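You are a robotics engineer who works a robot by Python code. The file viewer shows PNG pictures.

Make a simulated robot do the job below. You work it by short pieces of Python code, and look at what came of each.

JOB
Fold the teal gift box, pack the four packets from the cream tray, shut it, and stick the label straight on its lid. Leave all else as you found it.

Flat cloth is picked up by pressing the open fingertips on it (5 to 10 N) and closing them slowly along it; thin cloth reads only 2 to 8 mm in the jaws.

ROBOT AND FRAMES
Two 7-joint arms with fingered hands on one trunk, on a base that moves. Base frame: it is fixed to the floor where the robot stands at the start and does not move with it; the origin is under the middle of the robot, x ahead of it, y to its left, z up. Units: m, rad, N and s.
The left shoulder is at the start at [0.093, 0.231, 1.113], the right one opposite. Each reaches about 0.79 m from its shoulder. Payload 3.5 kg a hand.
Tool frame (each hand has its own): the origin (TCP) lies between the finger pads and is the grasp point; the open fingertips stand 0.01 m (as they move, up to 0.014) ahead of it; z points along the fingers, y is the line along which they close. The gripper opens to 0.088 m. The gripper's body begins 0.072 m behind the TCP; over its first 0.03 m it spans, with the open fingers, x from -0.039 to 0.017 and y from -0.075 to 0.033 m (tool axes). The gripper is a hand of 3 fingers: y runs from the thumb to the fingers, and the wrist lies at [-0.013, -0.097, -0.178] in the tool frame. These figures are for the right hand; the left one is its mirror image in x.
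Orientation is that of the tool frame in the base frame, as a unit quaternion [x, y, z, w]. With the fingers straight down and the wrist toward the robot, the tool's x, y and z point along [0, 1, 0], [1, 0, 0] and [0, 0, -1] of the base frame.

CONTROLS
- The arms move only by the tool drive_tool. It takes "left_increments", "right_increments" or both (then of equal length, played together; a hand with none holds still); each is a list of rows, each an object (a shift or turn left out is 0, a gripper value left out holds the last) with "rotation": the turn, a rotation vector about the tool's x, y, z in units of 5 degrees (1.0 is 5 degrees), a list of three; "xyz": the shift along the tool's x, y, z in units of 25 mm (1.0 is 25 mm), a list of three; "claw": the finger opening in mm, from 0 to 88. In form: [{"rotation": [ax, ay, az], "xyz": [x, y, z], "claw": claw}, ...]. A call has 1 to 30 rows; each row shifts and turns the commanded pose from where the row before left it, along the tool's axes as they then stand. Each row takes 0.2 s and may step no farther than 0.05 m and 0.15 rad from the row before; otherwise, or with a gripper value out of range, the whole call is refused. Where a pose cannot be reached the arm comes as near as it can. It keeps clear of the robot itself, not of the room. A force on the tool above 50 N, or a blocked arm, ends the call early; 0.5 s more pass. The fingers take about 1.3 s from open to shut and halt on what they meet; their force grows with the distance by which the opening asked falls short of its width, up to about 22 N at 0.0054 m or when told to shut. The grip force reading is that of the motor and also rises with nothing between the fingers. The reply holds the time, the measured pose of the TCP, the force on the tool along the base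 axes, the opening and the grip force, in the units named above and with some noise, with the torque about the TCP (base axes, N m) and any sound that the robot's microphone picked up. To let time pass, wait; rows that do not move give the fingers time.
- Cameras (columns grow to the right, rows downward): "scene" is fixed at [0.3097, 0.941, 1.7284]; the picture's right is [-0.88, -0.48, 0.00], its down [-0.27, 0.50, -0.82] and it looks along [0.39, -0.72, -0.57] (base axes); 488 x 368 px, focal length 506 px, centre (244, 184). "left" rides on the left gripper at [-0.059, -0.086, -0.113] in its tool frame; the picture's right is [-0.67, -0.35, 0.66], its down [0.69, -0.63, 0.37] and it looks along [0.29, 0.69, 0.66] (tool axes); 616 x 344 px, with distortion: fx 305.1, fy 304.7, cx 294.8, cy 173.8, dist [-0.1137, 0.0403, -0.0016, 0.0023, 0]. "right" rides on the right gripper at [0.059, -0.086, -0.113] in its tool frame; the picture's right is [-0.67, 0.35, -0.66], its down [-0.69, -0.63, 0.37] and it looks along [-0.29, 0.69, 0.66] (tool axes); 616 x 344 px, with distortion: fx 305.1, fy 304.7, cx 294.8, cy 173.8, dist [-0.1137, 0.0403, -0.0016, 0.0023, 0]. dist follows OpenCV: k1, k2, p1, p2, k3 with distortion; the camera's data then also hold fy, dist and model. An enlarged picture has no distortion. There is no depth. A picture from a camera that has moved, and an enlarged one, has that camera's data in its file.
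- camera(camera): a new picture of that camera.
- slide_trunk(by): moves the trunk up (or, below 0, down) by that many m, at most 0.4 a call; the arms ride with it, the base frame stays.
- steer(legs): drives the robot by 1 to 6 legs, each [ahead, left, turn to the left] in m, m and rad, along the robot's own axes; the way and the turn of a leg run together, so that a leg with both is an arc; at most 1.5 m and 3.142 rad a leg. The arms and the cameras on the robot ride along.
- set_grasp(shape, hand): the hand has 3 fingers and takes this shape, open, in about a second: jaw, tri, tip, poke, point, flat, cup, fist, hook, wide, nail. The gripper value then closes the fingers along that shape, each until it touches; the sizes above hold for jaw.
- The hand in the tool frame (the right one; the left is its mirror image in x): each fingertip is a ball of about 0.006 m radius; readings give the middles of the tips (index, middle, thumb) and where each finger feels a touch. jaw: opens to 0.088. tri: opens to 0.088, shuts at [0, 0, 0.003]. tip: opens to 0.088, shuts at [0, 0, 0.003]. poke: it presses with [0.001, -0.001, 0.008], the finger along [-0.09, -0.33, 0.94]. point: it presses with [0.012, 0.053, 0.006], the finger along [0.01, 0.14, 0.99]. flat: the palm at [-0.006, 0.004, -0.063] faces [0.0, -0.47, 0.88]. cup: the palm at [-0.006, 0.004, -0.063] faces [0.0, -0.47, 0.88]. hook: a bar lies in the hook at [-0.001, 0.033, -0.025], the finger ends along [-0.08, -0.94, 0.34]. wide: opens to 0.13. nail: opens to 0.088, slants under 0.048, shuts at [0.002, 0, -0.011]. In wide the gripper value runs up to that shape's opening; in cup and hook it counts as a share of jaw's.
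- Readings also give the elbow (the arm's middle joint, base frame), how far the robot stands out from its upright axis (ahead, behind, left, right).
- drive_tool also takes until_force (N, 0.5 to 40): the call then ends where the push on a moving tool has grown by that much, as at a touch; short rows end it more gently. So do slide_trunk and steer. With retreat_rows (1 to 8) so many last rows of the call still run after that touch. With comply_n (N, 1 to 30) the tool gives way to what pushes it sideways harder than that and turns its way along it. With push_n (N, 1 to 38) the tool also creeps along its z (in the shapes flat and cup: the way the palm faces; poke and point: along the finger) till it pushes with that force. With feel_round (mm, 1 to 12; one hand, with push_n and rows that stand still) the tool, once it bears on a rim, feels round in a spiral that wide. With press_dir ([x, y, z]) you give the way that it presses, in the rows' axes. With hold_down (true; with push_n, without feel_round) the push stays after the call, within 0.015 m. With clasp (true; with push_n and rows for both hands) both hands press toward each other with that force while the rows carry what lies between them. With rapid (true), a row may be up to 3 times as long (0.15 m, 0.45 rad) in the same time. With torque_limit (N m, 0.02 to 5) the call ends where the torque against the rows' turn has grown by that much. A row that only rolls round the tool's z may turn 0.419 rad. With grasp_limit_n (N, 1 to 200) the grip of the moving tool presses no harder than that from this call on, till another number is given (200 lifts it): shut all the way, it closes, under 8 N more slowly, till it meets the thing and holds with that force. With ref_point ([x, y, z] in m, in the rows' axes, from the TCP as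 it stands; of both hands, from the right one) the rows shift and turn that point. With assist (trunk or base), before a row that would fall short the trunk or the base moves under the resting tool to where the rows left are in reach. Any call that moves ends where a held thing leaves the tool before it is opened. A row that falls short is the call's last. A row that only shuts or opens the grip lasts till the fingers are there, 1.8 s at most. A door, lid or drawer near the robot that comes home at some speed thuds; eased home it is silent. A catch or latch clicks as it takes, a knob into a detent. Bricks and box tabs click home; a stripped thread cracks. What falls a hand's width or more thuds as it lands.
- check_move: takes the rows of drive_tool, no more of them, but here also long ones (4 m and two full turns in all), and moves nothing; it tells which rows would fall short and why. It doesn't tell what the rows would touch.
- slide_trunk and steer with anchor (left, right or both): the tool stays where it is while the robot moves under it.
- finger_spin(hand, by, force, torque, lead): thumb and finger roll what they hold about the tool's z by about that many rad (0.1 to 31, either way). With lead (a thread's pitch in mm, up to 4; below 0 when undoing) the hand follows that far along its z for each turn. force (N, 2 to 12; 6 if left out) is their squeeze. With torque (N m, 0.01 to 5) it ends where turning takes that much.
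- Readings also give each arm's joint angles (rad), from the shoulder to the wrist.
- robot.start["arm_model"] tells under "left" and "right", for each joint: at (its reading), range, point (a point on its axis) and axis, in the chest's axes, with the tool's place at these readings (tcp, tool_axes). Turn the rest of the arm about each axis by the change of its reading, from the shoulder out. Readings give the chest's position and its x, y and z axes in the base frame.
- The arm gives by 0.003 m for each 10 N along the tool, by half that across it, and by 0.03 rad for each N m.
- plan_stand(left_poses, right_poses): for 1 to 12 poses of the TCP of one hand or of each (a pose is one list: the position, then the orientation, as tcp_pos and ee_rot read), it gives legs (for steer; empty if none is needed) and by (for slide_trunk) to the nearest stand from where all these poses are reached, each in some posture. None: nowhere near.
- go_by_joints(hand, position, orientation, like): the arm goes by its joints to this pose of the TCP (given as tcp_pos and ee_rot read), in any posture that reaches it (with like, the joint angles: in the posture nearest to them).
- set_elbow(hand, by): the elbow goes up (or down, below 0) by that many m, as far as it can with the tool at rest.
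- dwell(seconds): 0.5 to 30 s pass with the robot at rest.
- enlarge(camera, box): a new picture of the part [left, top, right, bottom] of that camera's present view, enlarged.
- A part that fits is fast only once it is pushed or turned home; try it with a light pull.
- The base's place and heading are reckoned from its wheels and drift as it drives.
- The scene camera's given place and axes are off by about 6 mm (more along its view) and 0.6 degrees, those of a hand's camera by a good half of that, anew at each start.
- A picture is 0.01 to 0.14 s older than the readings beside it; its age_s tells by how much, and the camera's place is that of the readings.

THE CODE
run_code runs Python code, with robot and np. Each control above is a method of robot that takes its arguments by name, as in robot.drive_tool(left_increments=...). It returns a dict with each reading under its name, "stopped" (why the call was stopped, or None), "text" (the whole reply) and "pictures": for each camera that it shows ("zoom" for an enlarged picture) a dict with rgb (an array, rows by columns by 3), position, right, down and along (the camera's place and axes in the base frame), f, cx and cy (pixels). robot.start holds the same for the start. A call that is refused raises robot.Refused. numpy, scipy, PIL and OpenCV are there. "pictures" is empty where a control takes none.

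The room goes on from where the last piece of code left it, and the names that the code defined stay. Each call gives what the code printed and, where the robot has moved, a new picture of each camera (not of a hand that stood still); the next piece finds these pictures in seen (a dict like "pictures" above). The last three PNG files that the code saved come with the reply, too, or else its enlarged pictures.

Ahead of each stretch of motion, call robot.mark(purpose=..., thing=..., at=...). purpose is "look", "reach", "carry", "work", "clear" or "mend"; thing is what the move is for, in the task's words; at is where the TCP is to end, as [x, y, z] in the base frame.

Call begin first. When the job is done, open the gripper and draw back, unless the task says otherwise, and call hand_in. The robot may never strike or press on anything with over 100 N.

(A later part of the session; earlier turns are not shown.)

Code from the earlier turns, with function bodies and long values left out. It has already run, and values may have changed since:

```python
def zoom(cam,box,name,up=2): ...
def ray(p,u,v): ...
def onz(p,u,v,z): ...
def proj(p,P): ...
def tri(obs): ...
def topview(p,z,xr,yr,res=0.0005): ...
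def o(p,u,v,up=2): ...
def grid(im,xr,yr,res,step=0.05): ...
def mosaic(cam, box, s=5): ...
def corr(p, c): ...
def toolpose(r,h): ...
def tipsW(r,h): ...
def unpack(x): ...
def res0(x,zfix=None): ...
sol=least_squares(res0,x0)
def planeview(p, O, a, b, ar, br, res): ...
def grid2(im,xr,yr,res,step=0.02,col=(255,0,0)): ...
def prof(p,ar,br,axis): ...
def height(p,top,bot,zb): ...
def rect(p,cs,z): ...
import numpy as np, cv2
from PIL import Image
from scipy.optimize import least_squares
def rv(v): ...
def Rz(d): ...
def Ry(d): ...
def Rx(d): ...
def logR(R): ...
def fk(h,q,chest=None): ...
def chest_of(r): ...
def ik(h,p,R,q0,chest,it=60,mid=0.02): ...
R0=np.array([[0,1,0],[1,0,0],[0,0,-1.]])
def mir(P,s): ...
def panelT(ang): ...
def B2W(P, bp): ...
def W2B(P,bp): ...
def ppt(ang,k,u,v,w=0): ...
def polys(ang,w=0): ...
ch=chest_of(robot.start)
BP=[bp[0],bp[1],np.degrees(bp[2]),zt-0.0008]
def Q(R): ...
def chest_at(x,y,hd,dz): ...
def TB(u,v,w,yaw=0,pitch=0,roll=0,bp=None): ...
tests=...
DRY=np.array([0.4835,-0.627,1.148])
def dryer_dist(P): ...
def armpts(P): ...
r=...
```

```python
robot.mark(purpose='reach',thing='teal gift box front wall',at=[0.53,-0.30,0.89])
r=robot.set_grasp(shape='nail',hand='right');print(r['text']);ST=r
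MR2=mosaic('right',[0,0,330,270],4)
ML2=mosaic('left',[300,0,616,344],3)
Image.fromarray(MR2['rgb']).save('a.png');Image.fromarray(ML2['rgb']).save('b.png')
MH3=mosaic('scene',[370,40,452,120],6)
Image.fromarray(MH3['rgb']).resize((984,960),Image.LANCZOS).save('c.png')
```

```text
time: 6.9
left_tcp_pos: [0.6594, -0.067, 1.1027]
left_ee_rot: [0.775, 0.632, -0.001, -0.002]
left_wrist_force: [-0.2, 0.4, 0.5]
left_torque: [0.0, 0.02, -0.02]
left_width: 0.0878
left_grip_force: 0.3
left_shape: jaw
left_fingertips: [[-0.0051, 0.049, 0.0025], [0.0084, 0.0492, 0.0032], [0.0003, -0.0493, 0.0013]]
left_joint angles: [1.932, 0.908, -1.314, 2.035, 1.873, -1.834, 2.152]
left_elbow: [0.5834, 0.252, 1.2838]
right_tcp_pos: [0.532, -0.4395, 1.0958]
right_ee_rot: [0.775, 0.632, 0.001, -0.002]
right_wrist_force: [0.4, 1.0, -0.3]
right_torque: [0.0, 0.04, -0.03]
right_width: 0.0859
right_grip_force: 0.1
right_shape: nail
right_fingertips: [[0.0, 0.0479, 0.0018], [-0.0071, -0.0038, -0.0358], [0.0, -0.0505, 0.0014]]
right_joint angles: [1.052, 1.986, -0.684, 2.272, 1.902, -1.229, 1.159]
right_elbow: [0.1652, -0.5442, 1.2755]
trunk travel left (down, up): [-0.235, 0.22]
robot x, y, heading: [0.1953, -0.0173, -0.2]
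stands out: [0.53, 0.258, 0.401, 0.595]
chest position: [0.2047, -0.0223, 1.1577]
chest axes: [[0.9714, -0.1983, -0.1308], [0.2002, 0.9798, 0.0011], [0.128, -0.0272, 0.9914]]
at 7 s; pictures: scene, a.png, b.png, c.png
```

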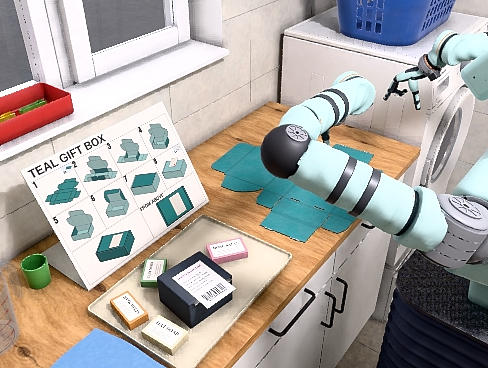

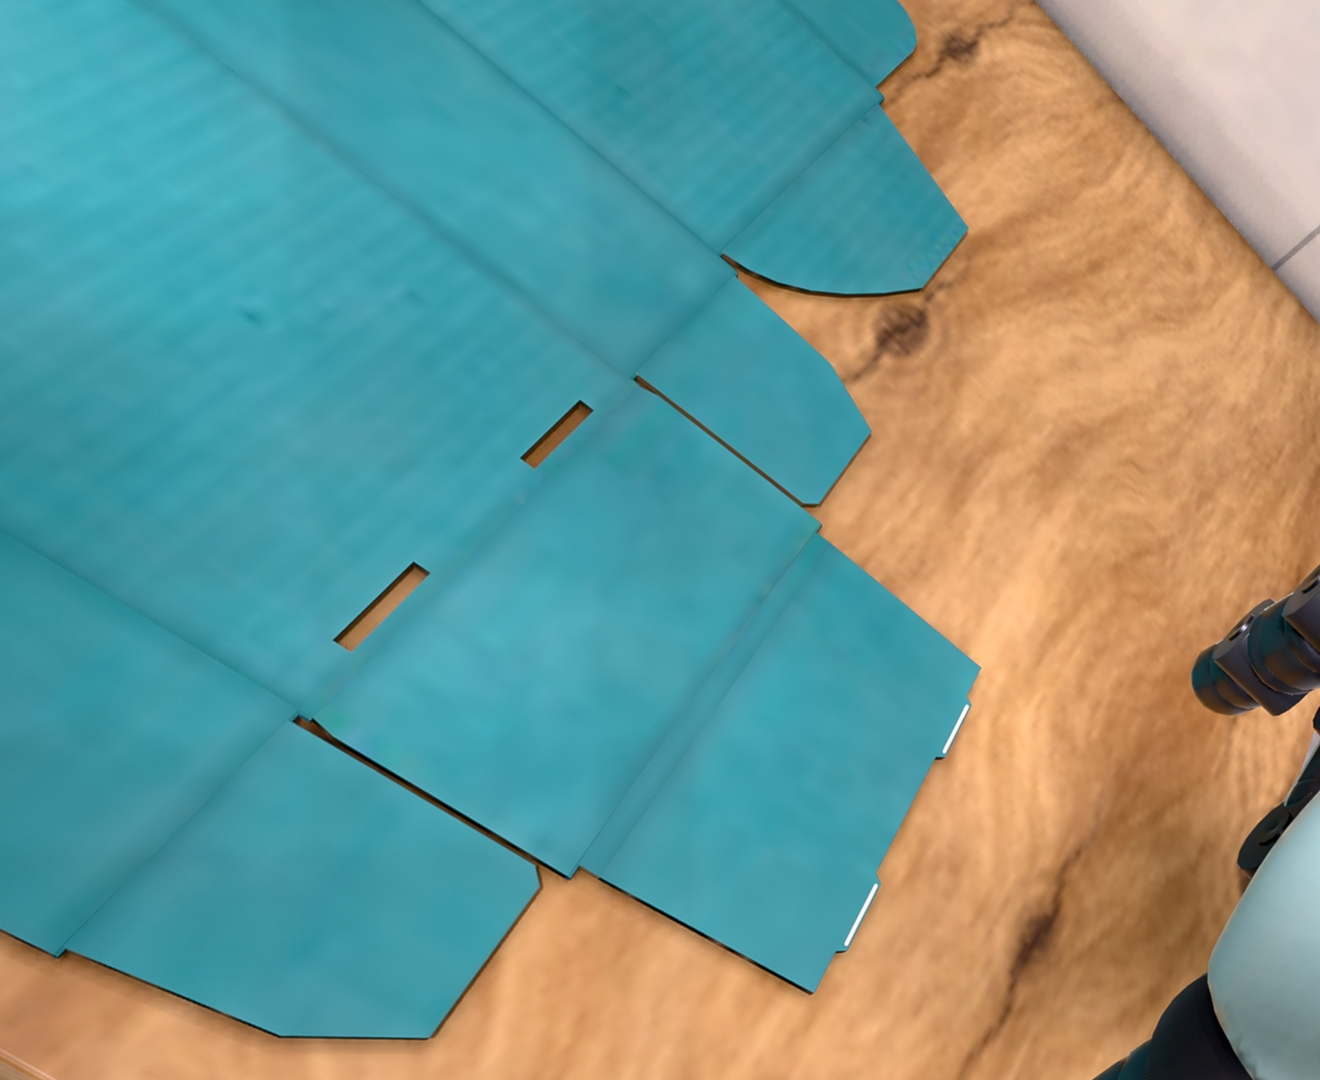

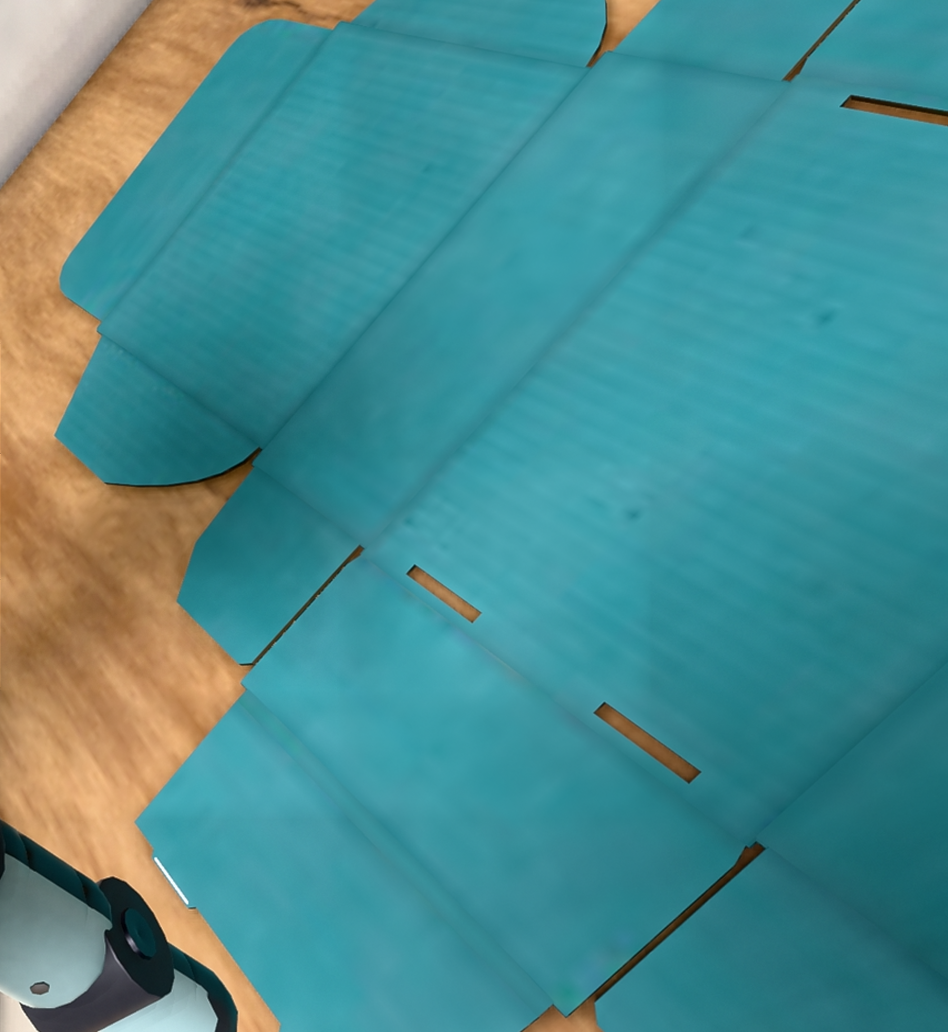

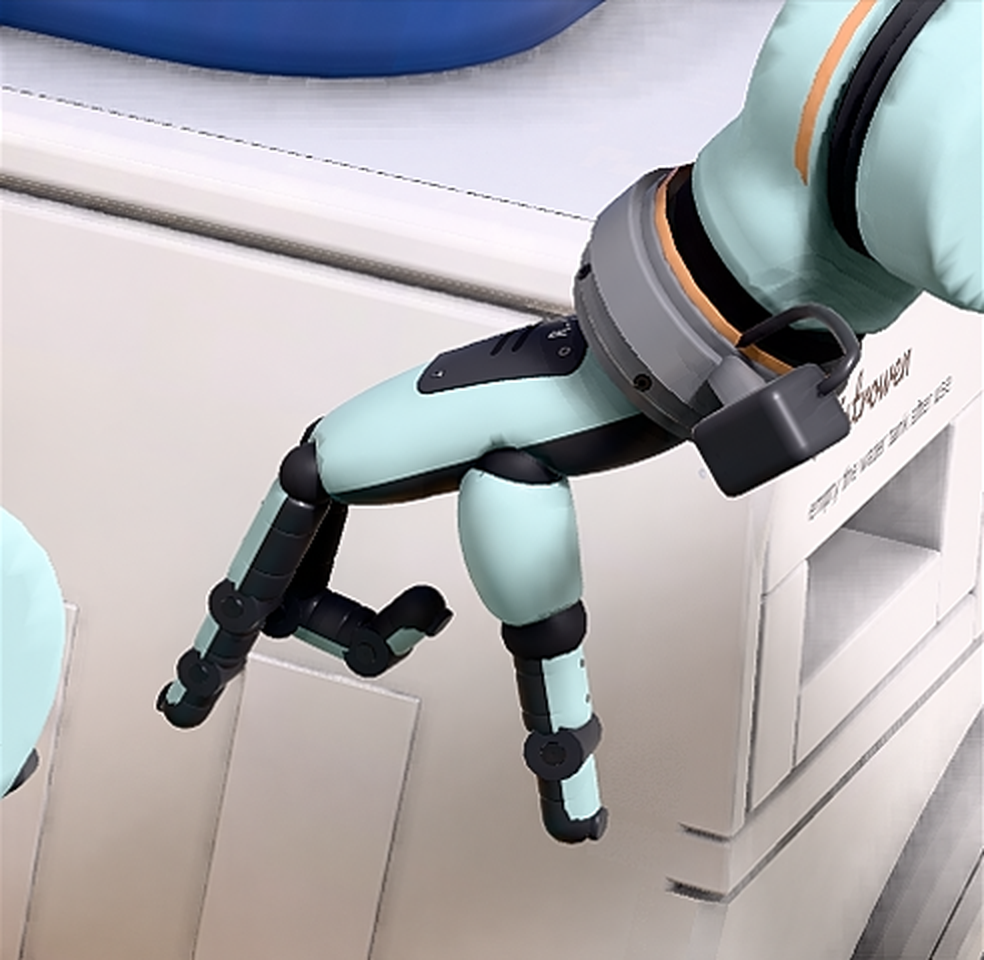

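```python
OBS2=[('r',MR2,[('slB',-1,556.5,434),('slF',-1,381.5,606.5),('fw',-1,60,955),('earF',-1,431,1036),('outF',-1,571,876),('inF',-1,812,991),('inB',-1,981,668),('outB',-1,821,525),('earB',-1,872,433),('wing',-1,968,230),('lid',-1,884,98)]),
('l',ML2,[('slB',1,443.5,593.5),('slF',1,647,742.5),('outF',1,568,1016),('inB',1,135,823),('outB',1,241,685),('earB',1,177,601),('wing',1,55,435),('lid',1,97,330),('lid',-1,337,21)])]
TIP2=[(MH3,tipsW(ST,'right')[0],187/2,701/2),(MH3,tipsW(ST,'right')[2],568/2,814/2),(MH3,tipsW(ST,'right')[1],420/2,610/2)]
def res1(x):
    out=list(res0(x[:-3]));C,z,bp,D=unpack(x[:-3]);dx=x[-3:]
    Rw=rv([0,0,dx[2]]);c0=np.array([0.2,0,0]);tw=np.array([dx[0],dx[1],0])
    c,s=np.cos(bp[2]),np.sin(bp[2])
    for cam,p,L in OBS2:
        q=corr(p,C[cam])
        for n,sg,u,v in L:
            if n in D: a,b=D[n]
            else:
                a,b=D[n[:-1]];a=a if n[-1]=='B' else -a
            b=b*sg
            X=np.array([bp[0]+c*a-s*b,bp[1]+s*a+c*b,z]);X=Rw@(X-c0)+c0+tw
            out+=list((proj(q,X)[0]-[u,v])/2.5)
    for p,X,u,v in TIP2:
        X=Rw.T@(X-c0-tw)+c0
        out+=list((proj(corr(p,C['s']),X)[0]-[u,v])/3)
    out+=list(dx/[0.01,0.01,0.02])
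    return np.array(out)
sol1=least_squares(res1,np.r_[sol.x,0,0,0])
C,zt,bp,D=unpack(sol1.x[:-3]);dx=sol1.x[-3:]
print(C,zt,bp,dx,D);print(sol1.fun[len(sol.fun):].round(1), np.abs(sol1.fun[:len(sol.fun)]).max())
Rw=rv([0,0,dx[2]]);c0=np.array([0.2,0,0]);tw=np.array([dx[0],dx[1],0])
def W2O(X): return (np.asarray(X)-c0)@Rw.T+c0+tw
CAL={'scene':C['s'].copy(),'right':C['r'].copy(),'left':C['l'].copy()}
def cal(p,cam):
    q=corr(p,CAL[cam])
    if cam=='scene':
        q['position']=W2O(q['position'])
        for k in('right','down','along'): q[k]=Rw@q[k]
    return q
b=W2O([bp[0],bp[1],zt]);BP=[b[0],b[1],np.degrees(bp[2]+dx[2]),zt-0.0008];print(BP)
```

```text
{'s': array([ 0.0064, -0.0012,  0.    ,  0.0028,  0.0082,  0.0043]), 'r': array([ 0.0029,  0.0018, -0.0022,  0.0023, -0.0021,  0.0006]), 'l': array([-0.0036, -0.0031,  0.0007,  0.0033,  0.0018, -0.0003])} 0.8814445960604489 [ 0.6697 -0.2396 -0.068 ] [0.003  0.0017 0.0001] {'in': array([0.0657, 0.2498]), 'out': array([0.0727, 0.1779]), 'sl': array([0.0379, 0.1023]), 'ear': array([0.1218, 0.1732]), 'wing': array([0.2525, 0.1566]), 'lid': array([0.2807, 0.0972]), 'fw': array([-0.14  ,  0.1061])}
[ 1.3 -0.3  1.2 -0.8 -0.8 -0.7 -0.5  0.1  0.1 -0.3  0.   0.3 -0.3  0.2  0.6  0.1  0.4 -0.4  1.1 -0.2  1.  -1.1  0.4  0.4  0.4  0.3 -0.3  0.8  0.5  0.1  0.4
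 -0.2  0.2  0.9 -0.1  0.6  0.1 -0.5  1.2  0.7 -0.7  0.3 -0.1  0.4  0.5 -0.6  0.3  0.2  0. ] 2.2404757368321953
[np.float64(0.6727536004456192), np.float64(-0.23792627509792008), np.float64(-3.8921213779481043), np.float64(0.8806445960604489)]
at 7 s; pictures: none, as the robot has not moved
```

```python
lib2=r'''
CMD={h:list(toolpose(ST,h)) for h in('left','right')}
CLAW={'left':88.0,'right':88.0}
def slerp(Ra,Rb,t): return Ra@rv(logR(Ra.T@Rb)*t)
def dense(h,wps,smooth=0.0):
    # wps: list of (p,R[,claw]) -> dense list from the commanded pose, corners rounded by `smooth` m
    P=[(CMD[h][0],CMD[h][1],CLAW[h])]
    for w in wps: P.append((np.array(w[0],float),w[1],w[2] if len(w)>2 and w[2] is not None else P[-1][2]))
    def mix(a,b,t): return (a[0]+(b[0]-a[0])*t,slerp(a[1],b[1],t),a[2]+(b[2]-a[2])*t)
    if smooth>0 and len(P)>2:
        Q=[P[0]]
        for i in range(1,len(P)-1):
            la=np.linalg.norm(P[i][0]-P[i-1][0])+1e-9;lb=np.linalg.norm(P[i+1][0]-P[i][0])+1e-9
            a=mix(P[i],P[i-1],min(0.45,smooth/la));b=mix(P[i],P[i+1],min(0.45,smooth/lb))
            for t in np.linspace(0,1,7): Q.append(mix(mix(a,P[i],t),mix(P[i],b,t),t))
        P=Q+[P[-1]]
    return P,mix
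def sample(h,wps,step=0.035,rstep=0.12,n=None,smooth=0.0,ease=True):
    P,mix=dense(h,wps,smooth)
    c=[0]
    for a,b in zip(P,P[1:]):
        c.append(c[-1]+max(np.linalg.norm(b[0]-a[0])/step,np.linalg.norm(logR(a[1].T@b[1]))/rstep,abs(b[2]-a[2])/14,1e-6))
    N=n or max(1,int(np.ceil(c[-1]+(1.0 if ease and c[-1]>2 else 0))))
    w=np.ones(N)
    if ease and N>3: w[0]=0.6;w[-1]=0.45
    s=np.cumsum(w)/w.sum()*c[-1];out=[]
    for x in s:
        i=min(np.searchsorted(c,x-1e-9)-1,len(P)-2);i=max(i,0)
        out.append(mix(P[i],P[i+1],min(1,(x-c[i])/(c[i+1]-c[i]))))
    return out
def torows(h,poses,start=None):
    p,R=start or CMD[h];rows=[];cl=CLAW[h]
    for w in poses:
        q,Q=np.array(w[0]),w[1]
        row={'xyz':(R.T@(q-p)/0.025).tolist(),'rotation':(logR(R.T@Q)/np.radians(5)).tolist()}
        if len(w)>2 and w[2] is not None and abs(w[2]-cl)>1e-6: row['claw']=float(w[2]);cl=w[2]
        rows.append(row);p,R=q,Q
    return rows
def status(r,hs=('left','right')):
    if r.get('stopped'): print('STOPPED:',r['stopped'])
    known=('time','left_','right_','trunk travel','robot x','stands out','chest')
    for ln in r['text'].split('\n'):
        k=ln.split(':')[0]
        if not ln.startswith(known) or not any(k.endswith(e) for e in('tcp_pos','ee_rot','wrist_force','torque','width','grip_force','shape','fingertips','joint angles','elbow','time','up)','heading','out','position','axes')): print('  >',ln)
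    for h in hs:
        p,R=toolpose(r,h);Rb=Rz(BP[2])
        print(h[0].upper(),'t%.1f'%r['time'],'tcp',W2B(p,BP).round(1),'dcmd',((p-CMD[h][0])@Rb*1000).round(1),'drot',np.degrees(logR(R@CMD[h][1].T)).round(1),'F',(np.array(r[h+'_wrist_force'])@Rb).round(1),'w',r[h+'_width'],'g',r[h+'_grip_force'],'elb',np.round(r[h+'_elbow'],2),'q',np.round(r[h+'_joint angles'],1))
        print('   tips',W2B(tipsW(r,h),BP).round(1).tolist())
def run(left=None,right=None,quiet=False,**kw):
    global ST
    S={h:list(x) for h,x in(('left',left),('right',right)) if x}
    N=max(len(x) for x in S.values())
    for h in S: S[h]+= [S[h][-1]]*(N-len(S[h]))
    nch=int(np.ceil(N/30));sz=int(np.ceil(N/nch))
    for i in range(0,N,sz):
        a={h+'_increments':torows(h,S[h][i:i+sz]) for h in S}
        r=robot.drive_tool(**a,**kw);ST=r
        for h in S:
            e=S[h][min(i+sz,N)-1];CMD[h]=[np.array(e[0]),e[1]]
            for w in S[h][i:i+sz]:
                if len(w)>2 and w[2] is not None: CLAW[h]=w[2]
        if r['stopped']: break
    if not quiet or r['stopped']: status(r,tuple(S))
    if r['stopped'] or 'push_n' in kw or 'comply_n' in kw:
        for h in S: CMD[h]=list(toolpose(r,h))
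    return r
def chk(left=None,right=None):
    S={h:list(x) for h,x in(('left',left),('right',right)) if x}
    N=max(len(x) for x in S.values())
    for h in S: S[h]+= [S[h][-1]]*(N-len(S[h]))
    idx=np.unique(np.linspace(0,N-1,min(N,30)).round().astype(int))
    r=robot.check_move(**{h+'_increments':torows(h,[S[h][i] for i in idx]) for h in S});print(N,'rows;',r['text'])
def armsim(h,poses):
    c=chest_of(ST);q=np.array(ST[h+'_joint angles']);out=[]
    for w in poses:
        q,e,P=ik(h,w[0],w[1],q,c,20,mid=0.005);out.append((q,e,P))
    print(h,'max err %.3f'%max(o[1] for o in out),'end q',q.round(1),'elbow',P[3].round(2),'dryer %.3f'%min(dryer_dist(armpts(o[2])).min() for o in out))
    return out
def pic(cam):
    return cal(robot.camera(camera=cam)['pictures'][cam],cam)
def overlay(p,ang,bp=None,name=None,up=1,keys=None,col=(255,60,0)):
    bp=BP if bp is None else bp
    im=cv2.resize(p['rgb'],None,fx=up,fy=up,interpolation=cv2.INTER_CUBIC) if up!=1 else p['rgb'].copy()
    for k,V in polys(ang).items():
        if keys and k not in keys: continue
        V=np.vstack([np.linspace(a,b,6) for a,b in zip(V,np.roll(V,-1,0))]);W=B2W(V,bp)
        d=(W-p['position']);dz=d@p['along'];ok=dz>0.45*np.linalg.norm(d,axis=1)
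        uv=(proj(p,W)+0.5)*up-0.5
        for i in range(len(uv)-1):
            if ok[i] and ok[i+1]: cv2.line(im,tuple((uv[i]*16).astype(int).tolist()),tuple((uv[i+1]*16).astype(int).tolist()),col,1,cv2.LINE_AA,4)
    if name: Image.fromarray(im).save(name)
    return im
'''
open('lib2.py','w').write(lib2);exec(lib2)
print(robot.camera(camera='scene').keys())
Lw=[TB(35,50,45,-90),TB(35,50,16,-90)]
Rw_=[TB(-124,-70,50,0)+(36,),TB(-124,-70,18,0)+(36,)]
Ls=sample('left',Lw,smooth=0.03);Rs=sample('right',Rw_,n=len(Ls),smooth=0.03)
chk(Ls,Rs);armsim('left',Ls);armsim('right',Rs);
```

```text
dict_keys(['stopped', 'text', 'taken', 'pictures'])
14 rows; every row is in reach
left fingertips at the last pose, as now bent (base frame): [[0.702, -0.238, 0.895], [0.716, -0.24, 0.894], [0.714, -0.139, 0.896]]
right fingertips at the last pose, as now bent (base frame): [[0.592, -0.303, 0.899], [0.54, -0.307, 0.937], [0.494, -0.296, 0.9]]
left max err 0.000 end q [ 1.3  0.4 -1.   1.2  1.8 -1.2 -0.2] elbow [0.59 0.16 1.07] dryer 0.566
right max err 0.000 end q [ 0.8  1.3 -0.9  2.4  1.1 -1.5  1.7] elbow [ 0.3  -0.55  1.1 ] dryer 0.198
at 7 s; pictures: scene
```

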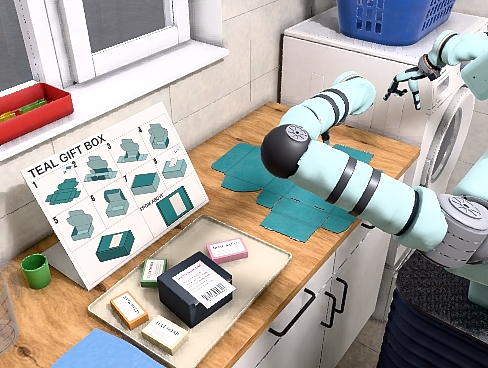

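```python
robot.mark(purpose='reach',thing='teal gift box: base and front wall',at=B2W([-124,-70,18],BP).tolist())
Lw=[TB(35,50,45,-90,-0.9),TB(35,50,15,-90,-0.9)]
Ls=sample('left',Lw,smooth=0.03);Rs=sample('right',Rw_,n=len(Ls),smooth=0.03)
r=run(Ls,Rs);print(r['right_fingertips'])
MR=cal(mosaic('right',[120,100,400,344],4),'right');Image.fromarray(MR['rgb']).save('a.png')
MS=cal(mosaic('scene',[300,130,420,250],6),'scene');overlay(MS,{},name='b.png',up=1.5)
```

```text
> left joints allow a turn about the tool's z of: [0.698, -2.443]
  > right joints allow a turn about the tool's z of: [0.698, -5.411]
L t10.9 tcp [34.  50.  15.7] dcmd [-1.  -0.   0.7] drot [-0.2 -0.  -0. ] F [-0.1  0.2 -0.9] w 0.0878 g 0.0 elb [0.6  0.17 1.07] q [ 1.3  0.4 -1.   1.2  1.8 -1.2 -0.2]
   tips [[28.9, 0.9, 14.1], [42.4, 0.7, 13.4], [34.3, 99.2, 13.4]]
R t10.9 tcp [-121.8  -69.4   20.4] dcmd [2.2 0.6 2.4] drot [ 0.1 -0.1 -0.1] F [-0.3 -0.7  0.1] w 0.0366 g 0.0 elb [ 0.3  -0.55  1.11] q [ 0.9  1.3 -1.   2.5  1.1 -1.5  1.8]
   tips [[-98.0, -68.2, 31.2], [-125.3, -77.2, 59.8], [-147.0, -68.9, 31.1]]
[[0.0013, 0.0238, -0.0108], [-0.0077, -0.0034, -0.0395], [0.0005, -0.0252, -0.0108]]
at 11 s; pictures: scene, right, left, a.png, b.png
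```

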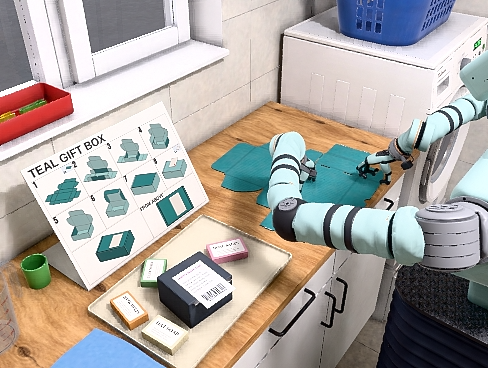

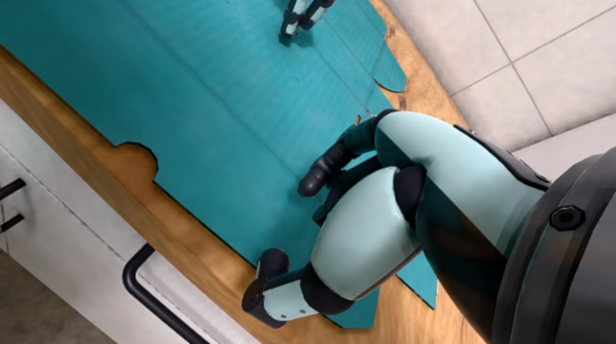

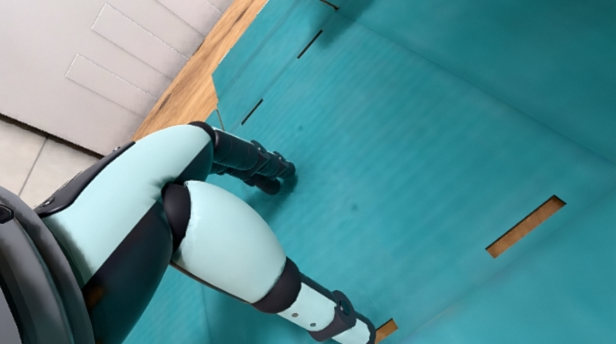

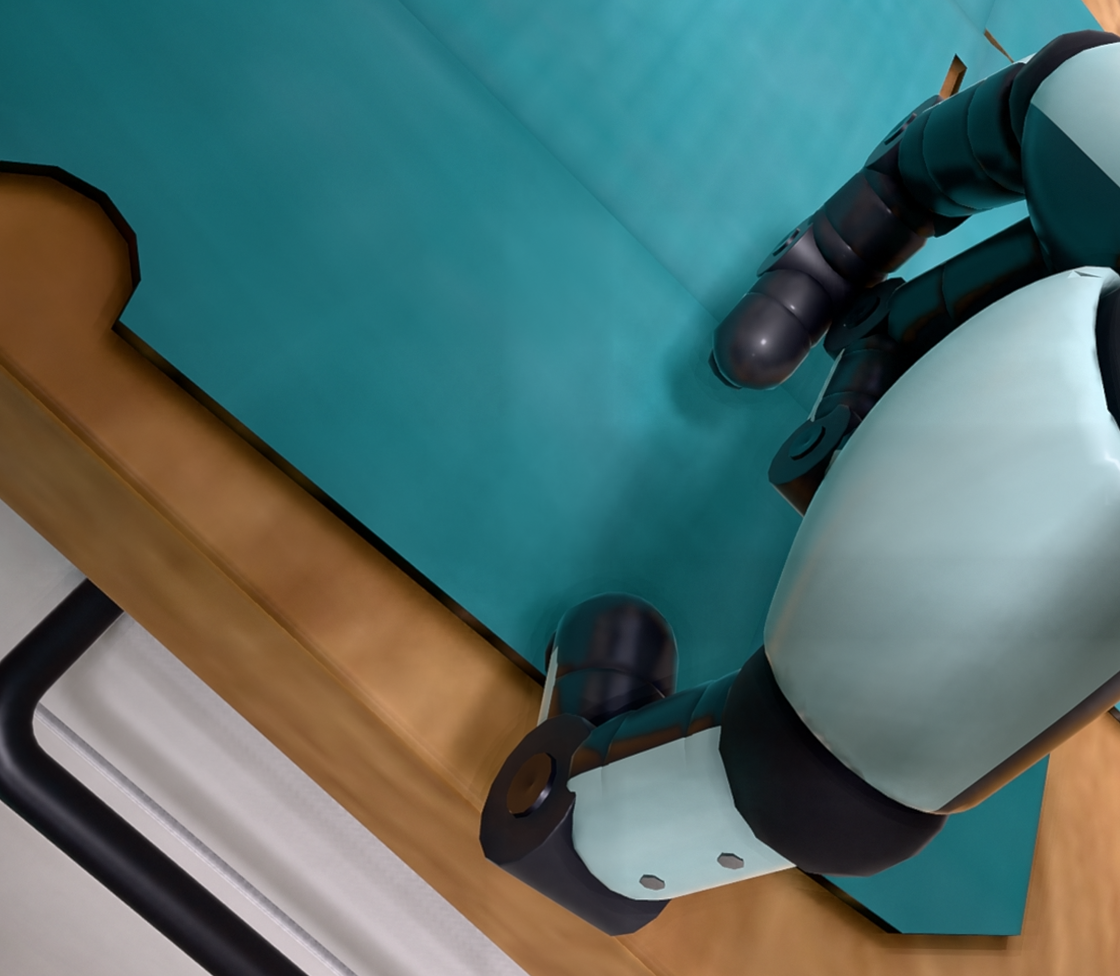

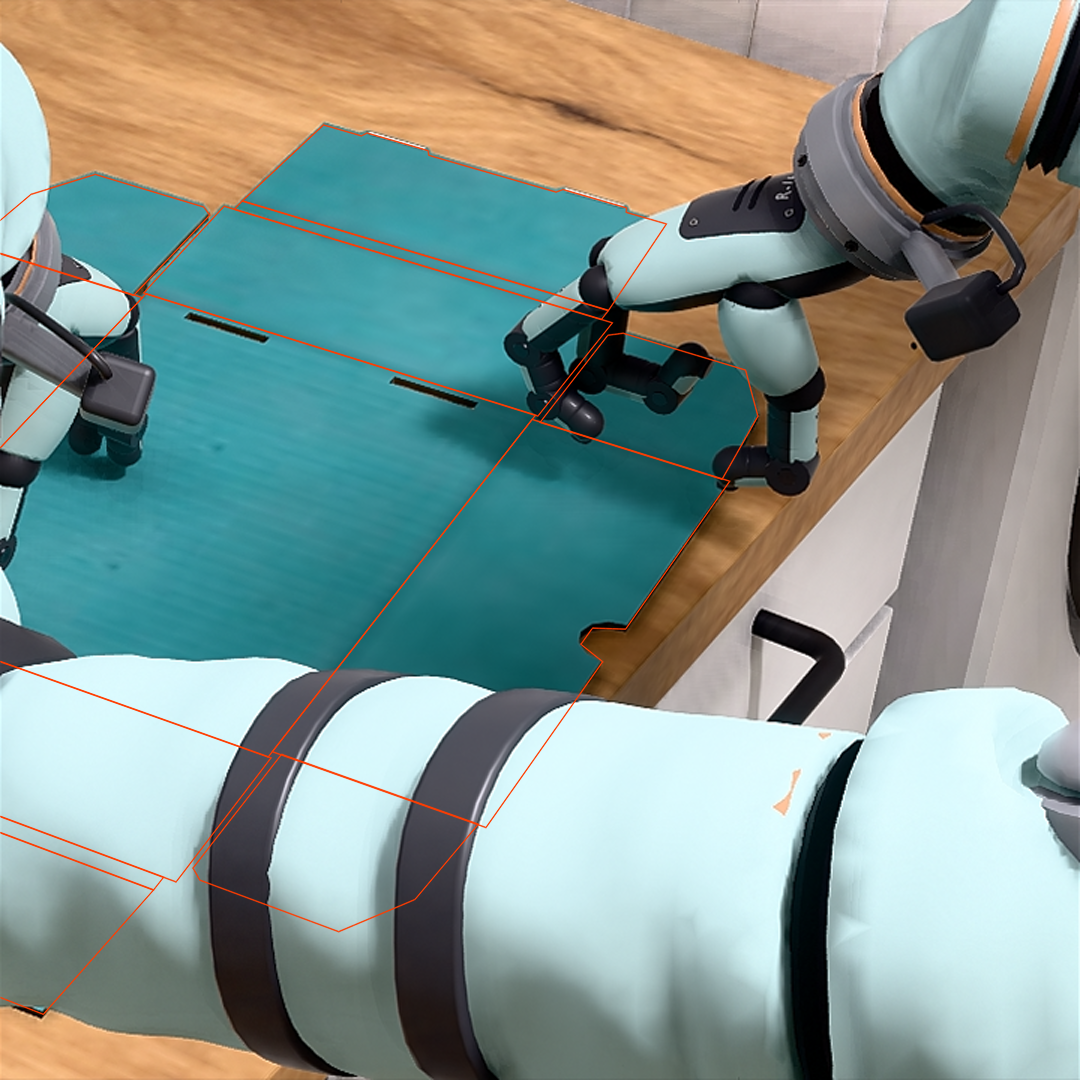

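```python
pR,RR=toolpose(ST,'right')
Z=cal(robot.enlarge(camera='scene',box=[350,145,402,192])['pictures']['zoom'],'scene');Z['cx']-=0.5;Z['cy']-=0.5
ar=(-0.01,0.09);br=(-0.065,0.055)
im=planeview(Z,pR,-RR[:,2],RR[:,1],ar,br,0.000125)
im=(255*(im/255.)**0.6).astype(np.uint8)
Image.fromarray(grid2(im,ar,br,0.000125,0.01)).save('a.png')
im=planeview(MR,pR,-RR[:,2],RR[:,1],ar,br,0.000125)
im=(255*(im/255.)**0.6).astype(np.uint8)
Image.fromarray(grid2(im,ar,br,0.000125,0.01)).save('b.png')
print(proj(MR,tipsW(ST,'right')))
```

```text
[[748.0646 341.4951]
 [910.0633 477.7378]
 [603.1332 653.3661]]
at 11 s; pictures: a.png, b.png
```

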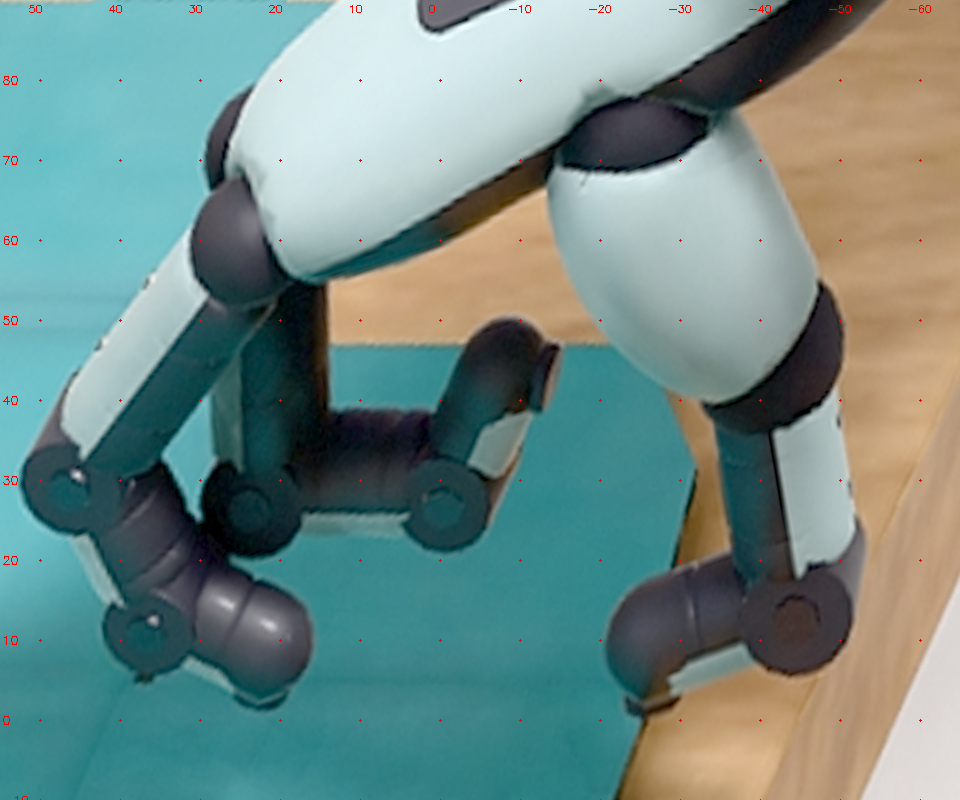

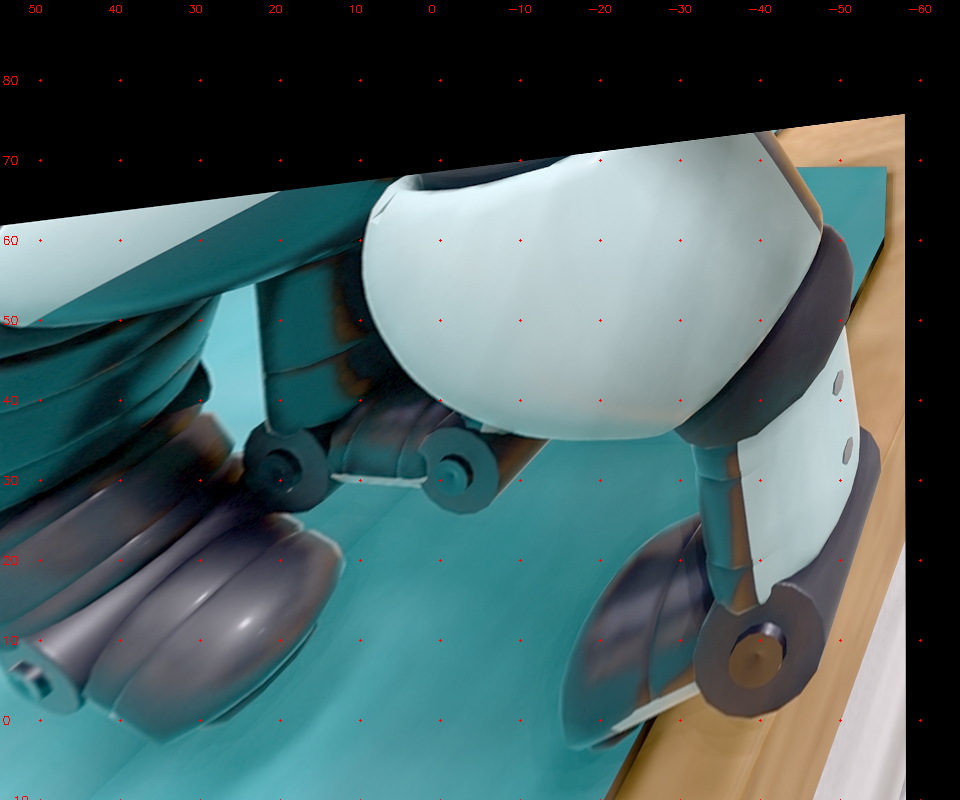

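```python
def at(pt,u,v,w,yaw=0,pitch=0,roll=0,bp=None):
    # tool pose that puts tool point pt (m) at box point (mm)
    p,R=TB(u,v,w,yaw,pitch,roll,bp);return p-R@np.array(pt),R
def still(h,n): return [(CMD[h][0],CMD[h][1],CLAW[h])]*n
def ptB(h,pt,r=None):
    p,R=toolpose(r or ST,h);return W2B(p+R@np.array(pt),BP)
NT=np.array([0.0005,-0.0217,-0.0033])
robot.mark(purpose='work',thing='teal gift box: hold the base down',at=B2W([35,50,9],BP).tolist())
r=run(left=still('left',6),push_n=12,hold_down=True)
robot.mark(purpose='reach',thing='teal gift box front wall',at=at(NT,-146,-70,-1,0,-5)[0].tolist())
CMD['right'][0]=0.5*(CMD['right'][0]+toolpose(r,'right')[0]);print(W2B(toolpose(r,'right')[0],BP))
r=run(right=sample('right',[at(NT,-147,-70,4,0,-5)],step=0.01));print(ptB('right',NT))
```

```text
> left_mean force: [0.35, 1.71, 9.07]
  > left_still pressing with: 12
  > left_touch: [-, [0.0076, 0.0517, 0.0087], [0.0002, -0.0517, 0.0059]]
  > right_mean force: [0.08, -0.02, -0.12]
  > left joints allow a turn about the tool's z of: [0.698, -2.443]
L t12.6 tcp [34.8 49.9 10.2] dcmd [-0.2 -0.1 -4.8] drot [-0.9 -0.2  0.1] F [-0.   2.2 13.1] w 0.082 g 0.1 elb [0.59 0.17 1.07] q [ 1.3  0.4 -1.   1.2  1.8 -1.2 -0.2]
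   tips [[29.8, 0.8, 9.2], [43.3, 0.6, 8.6], [34.6, 100.8, 7.8]]
[-123.8258  -69.4389   20.0554]
  > left_still pressing with: 12
  > left_touch: [-, [0.0075, 0.0526, 0.0096], [-0.0006, -0.0493, 0.0062]]
  > right joints allow a turn about the tool's z of: [0.698, -0.873]
R t13.5 tcp [-126.6  -69.5    5.1] dcmd [-1.5  1.   2.5] drot [ 0.  -0.  -0.2] F [-0.   0.3 -0.2] w 0.0366 g 0.1 elb [ 0.29 -0.55  1.1 ] q [ 0.8  1.3 -1.   2.5  0.9 -1.5  1.8]
   tips [[-103.9, -68.3, 17.9], [-133.5, -77.2, 44.1], [-152.7, -69.0, 13.6]]
[-148.5303  -68.9672    6.4411]
at 14 s; pictures: scene, right, left
```

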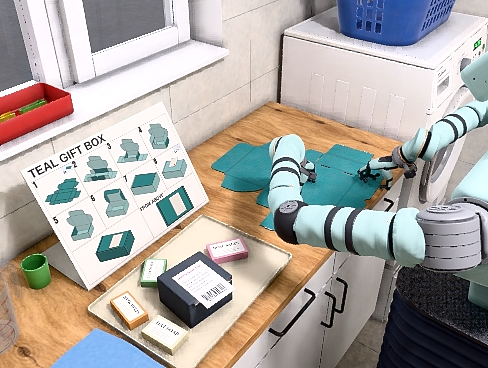

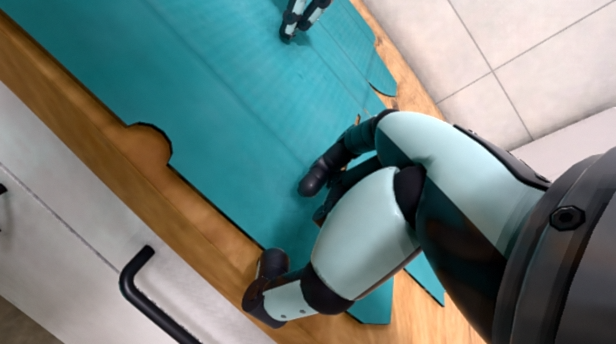

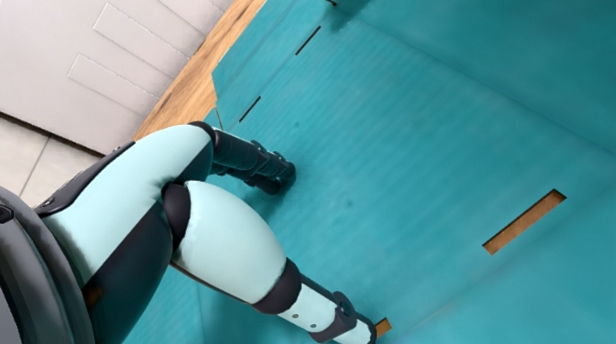

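```python
def sync(h,r=None): CMD[h]=list(toolpose(r or ST,h))
def rel(h,du=0,dv=0,dw=0,n=1,claw=None):
    p,R=CMD[h];d=Rz(BP[2])@np.array([du,dv,dw])/1000
    return [(p+d*(i+1)/n,R,CLAW[h] if claw is None else claw) for i in range(n)]
robot.mark(purpose='work',thing='teal gift box front wall: get the nail under it',at=at(NT,-138,-70,0,0,-5)[0].tolist())
sync('right')
r=run(right=still('right',4),push_n=2.5);print(ptB('right',NT))
r=run(right=rel('right',du=11,n=8)+rel('right',du=11,n=1)*2,push_n=2.5);print(ptB('right',NT))
MR=cal(mosaic('right',[200,220,340,344],6),'right');Image.fromarray(MR['rgb']).save('a.png')
zoom('scene',[355,155,400,195],'b.png')
```

```text
> left_mean force: [0.84, 4.13, 12.07]
  > left_still pressing with: 12
  > left_touch: [-, [0.0073, 0.054, 0.0093], [-0.0008, -0.0479, 0.0081]]
  > right_mean force: [-0.1, 0.02, -0.18]
  > right joints allow a turn about the tool's z of: [0.698, -0.873]
R t14.8 tcp [-124.9  -70.     2.6] dcmd [ 1.7 -0.5 -2.5] drot [0. 0. 0.] F [0.6 0.1 0. ] w 0.0366 g 0.0 elb [ 0.29 -0.55  1.09] q [ 0.8  1.3 -1.   2.5  0.9 -1.5  1.8]
   tips [[-102.1, -68.8, 15.4], [-131.8, -77.7, 41.6], [-150.9, -69.4, 11.1]]
[-146.7935  -69.4504    3.9411]
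  > left_mean force: [1.63, 2.83, 12.94]
  > left_still pressing with: 12
  > left_touch: [-, [0.0067, 0.0527, 0.0091], [-0.0001, -0.0472, 0.0055]]
  > right_mean force: [-6.53, -0.71, 1.92]
  > right_touch: [-, -, [-0.0018, -0.0224, -0.005]]
  > right joints allow a turn about the tool's z of: [0.698, -0.873]
R t17.7 tcp [-114.4  -70.8   -1.5] dcmd [-0.5 -0.8 -4.1] drot [0.2 0.3 0.1] F [-5.7 -2.   1.2] w 0.0381 g 0.0 elb [ 0.29 -0.55  1.09] q [ 0.8  1.3 -1.   2.4  0.9 -1.5  1.8]
   tips [[-91.6, -69.6, 11.2], [-121.0, -78.6, 37.5], [-140.7, -69.2, 7.6]]
[-136.3082  -70.2793   -0.0306]
at 23 s; pictures: scene, right, left, a.png, b.png
```

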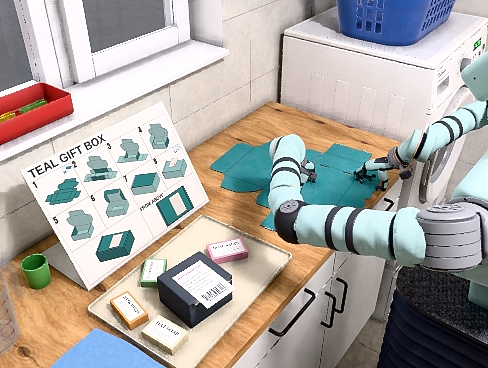

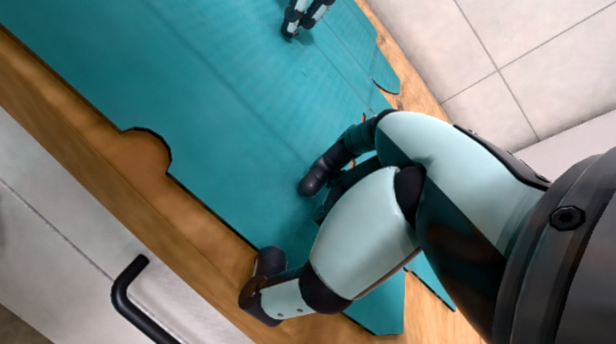

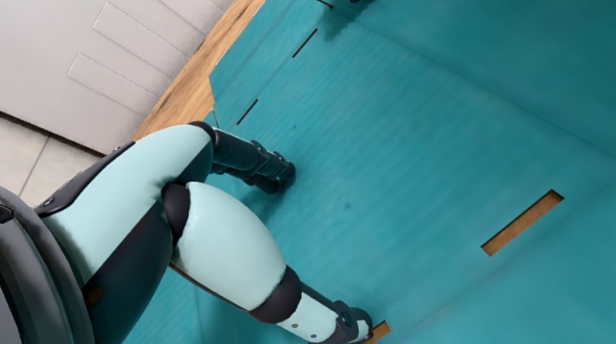

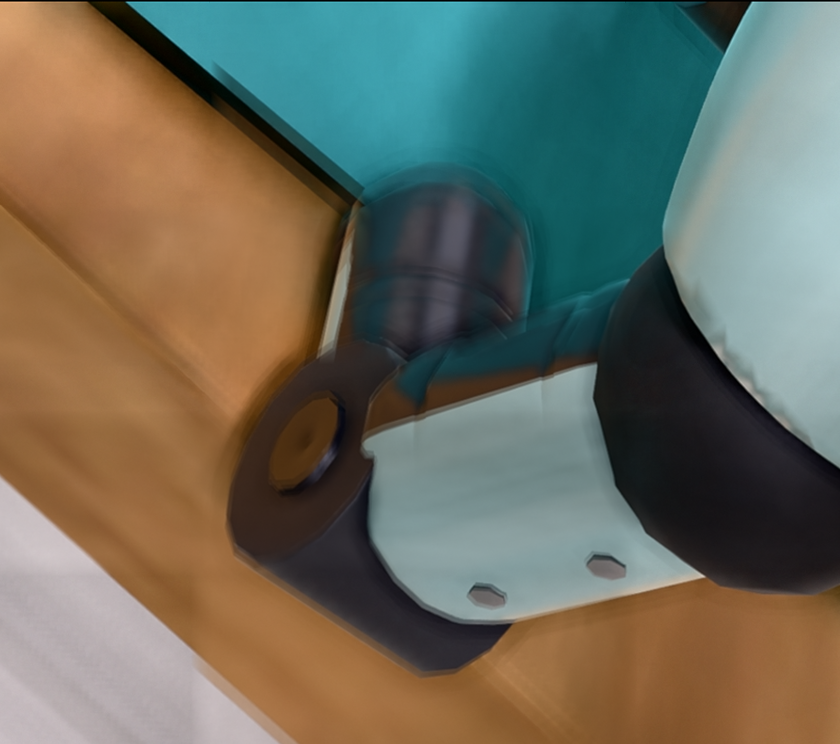

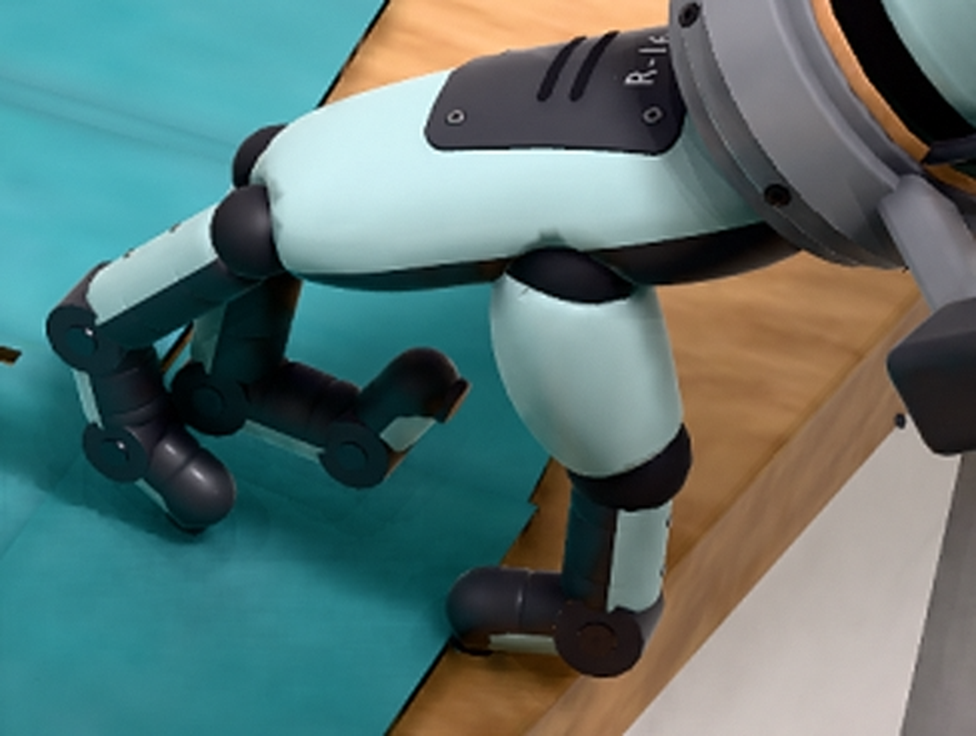

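```python
r=robot.dwell(seconds=0.5);ST=r;status(r);print(r['left_fingertips'],r['right_fingertips'])
def zpic(cam,box):
    Z=cal(robot.enlarge(camera=cam,box=box)['pictures']['zoom'],cam);Z['cx']-=0.5;Z['cy']-=0.5;return Z
overlay(pic('right'),{},name='a.png',up=2);overlay(pic('left'),{},name='b.png',up=2)
overlay(zpic('scene',[300,135,410,220]),{},name='c.png',up=2);
```

```text
> left_mean force: [1.72, 0.13, 12.13]
  > left_still pressing with: 12
  > left_touch: [-, [0.0077, 0.0532, 0.0095], [0.0013, -0.0499, 0.0062]]
  > right_mean force: [-3.13, -1.1, 0.94]
  > right_touch: [-, -, [-0.0003, -0.0206, -0.0048]]
L t25.3 tcp [33.4 49.6 10.8] dcmd [-1.5 -0.3  0.6] drot [-0.2 -0.2  0.2] F [ 0.8 -1.1 11.8] w 0.0782 g 0.1 elb [0.59 0.17 1.07] q [ 1.3  0.4 -1.   1.2  1.8 -1.2 -0.2]
   tips [[28.6, 0.5, 10.0], [42.2, -0.5, 9.6], [32.3, 96.3, 7.9]]
R t25.3 tcp [-114.3  -71.9   -2.7] dcmd [ 0.1 -1.1 -1.2] drot [0. 0. 0.] F [-3.1 -0.8  0.5] w 0.0368 g 0.0 elb [ 0.29 -0.55  1.09] q [ 0.8  1.3 -1.   2.4  0.9 -1.5  1.8]
   tips [[-91.5, -70.7, 10.0], [-121.0, -79.7, 36.3], [-140.3, -70.1, 6.8]]
[[-0.0051, 0.049, 0.0025], [0.0085, 0.0501, 0.003], [-0.0008, -0.0468, 0.0012]] [[0.0013, 0.0238, -0.0108], [-0.0077, -0.0034, -0.0395], [0.0018, -0.0251, -0.0116]]
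at 28 s; pictures: scene, a.png, b.png, c.png
```

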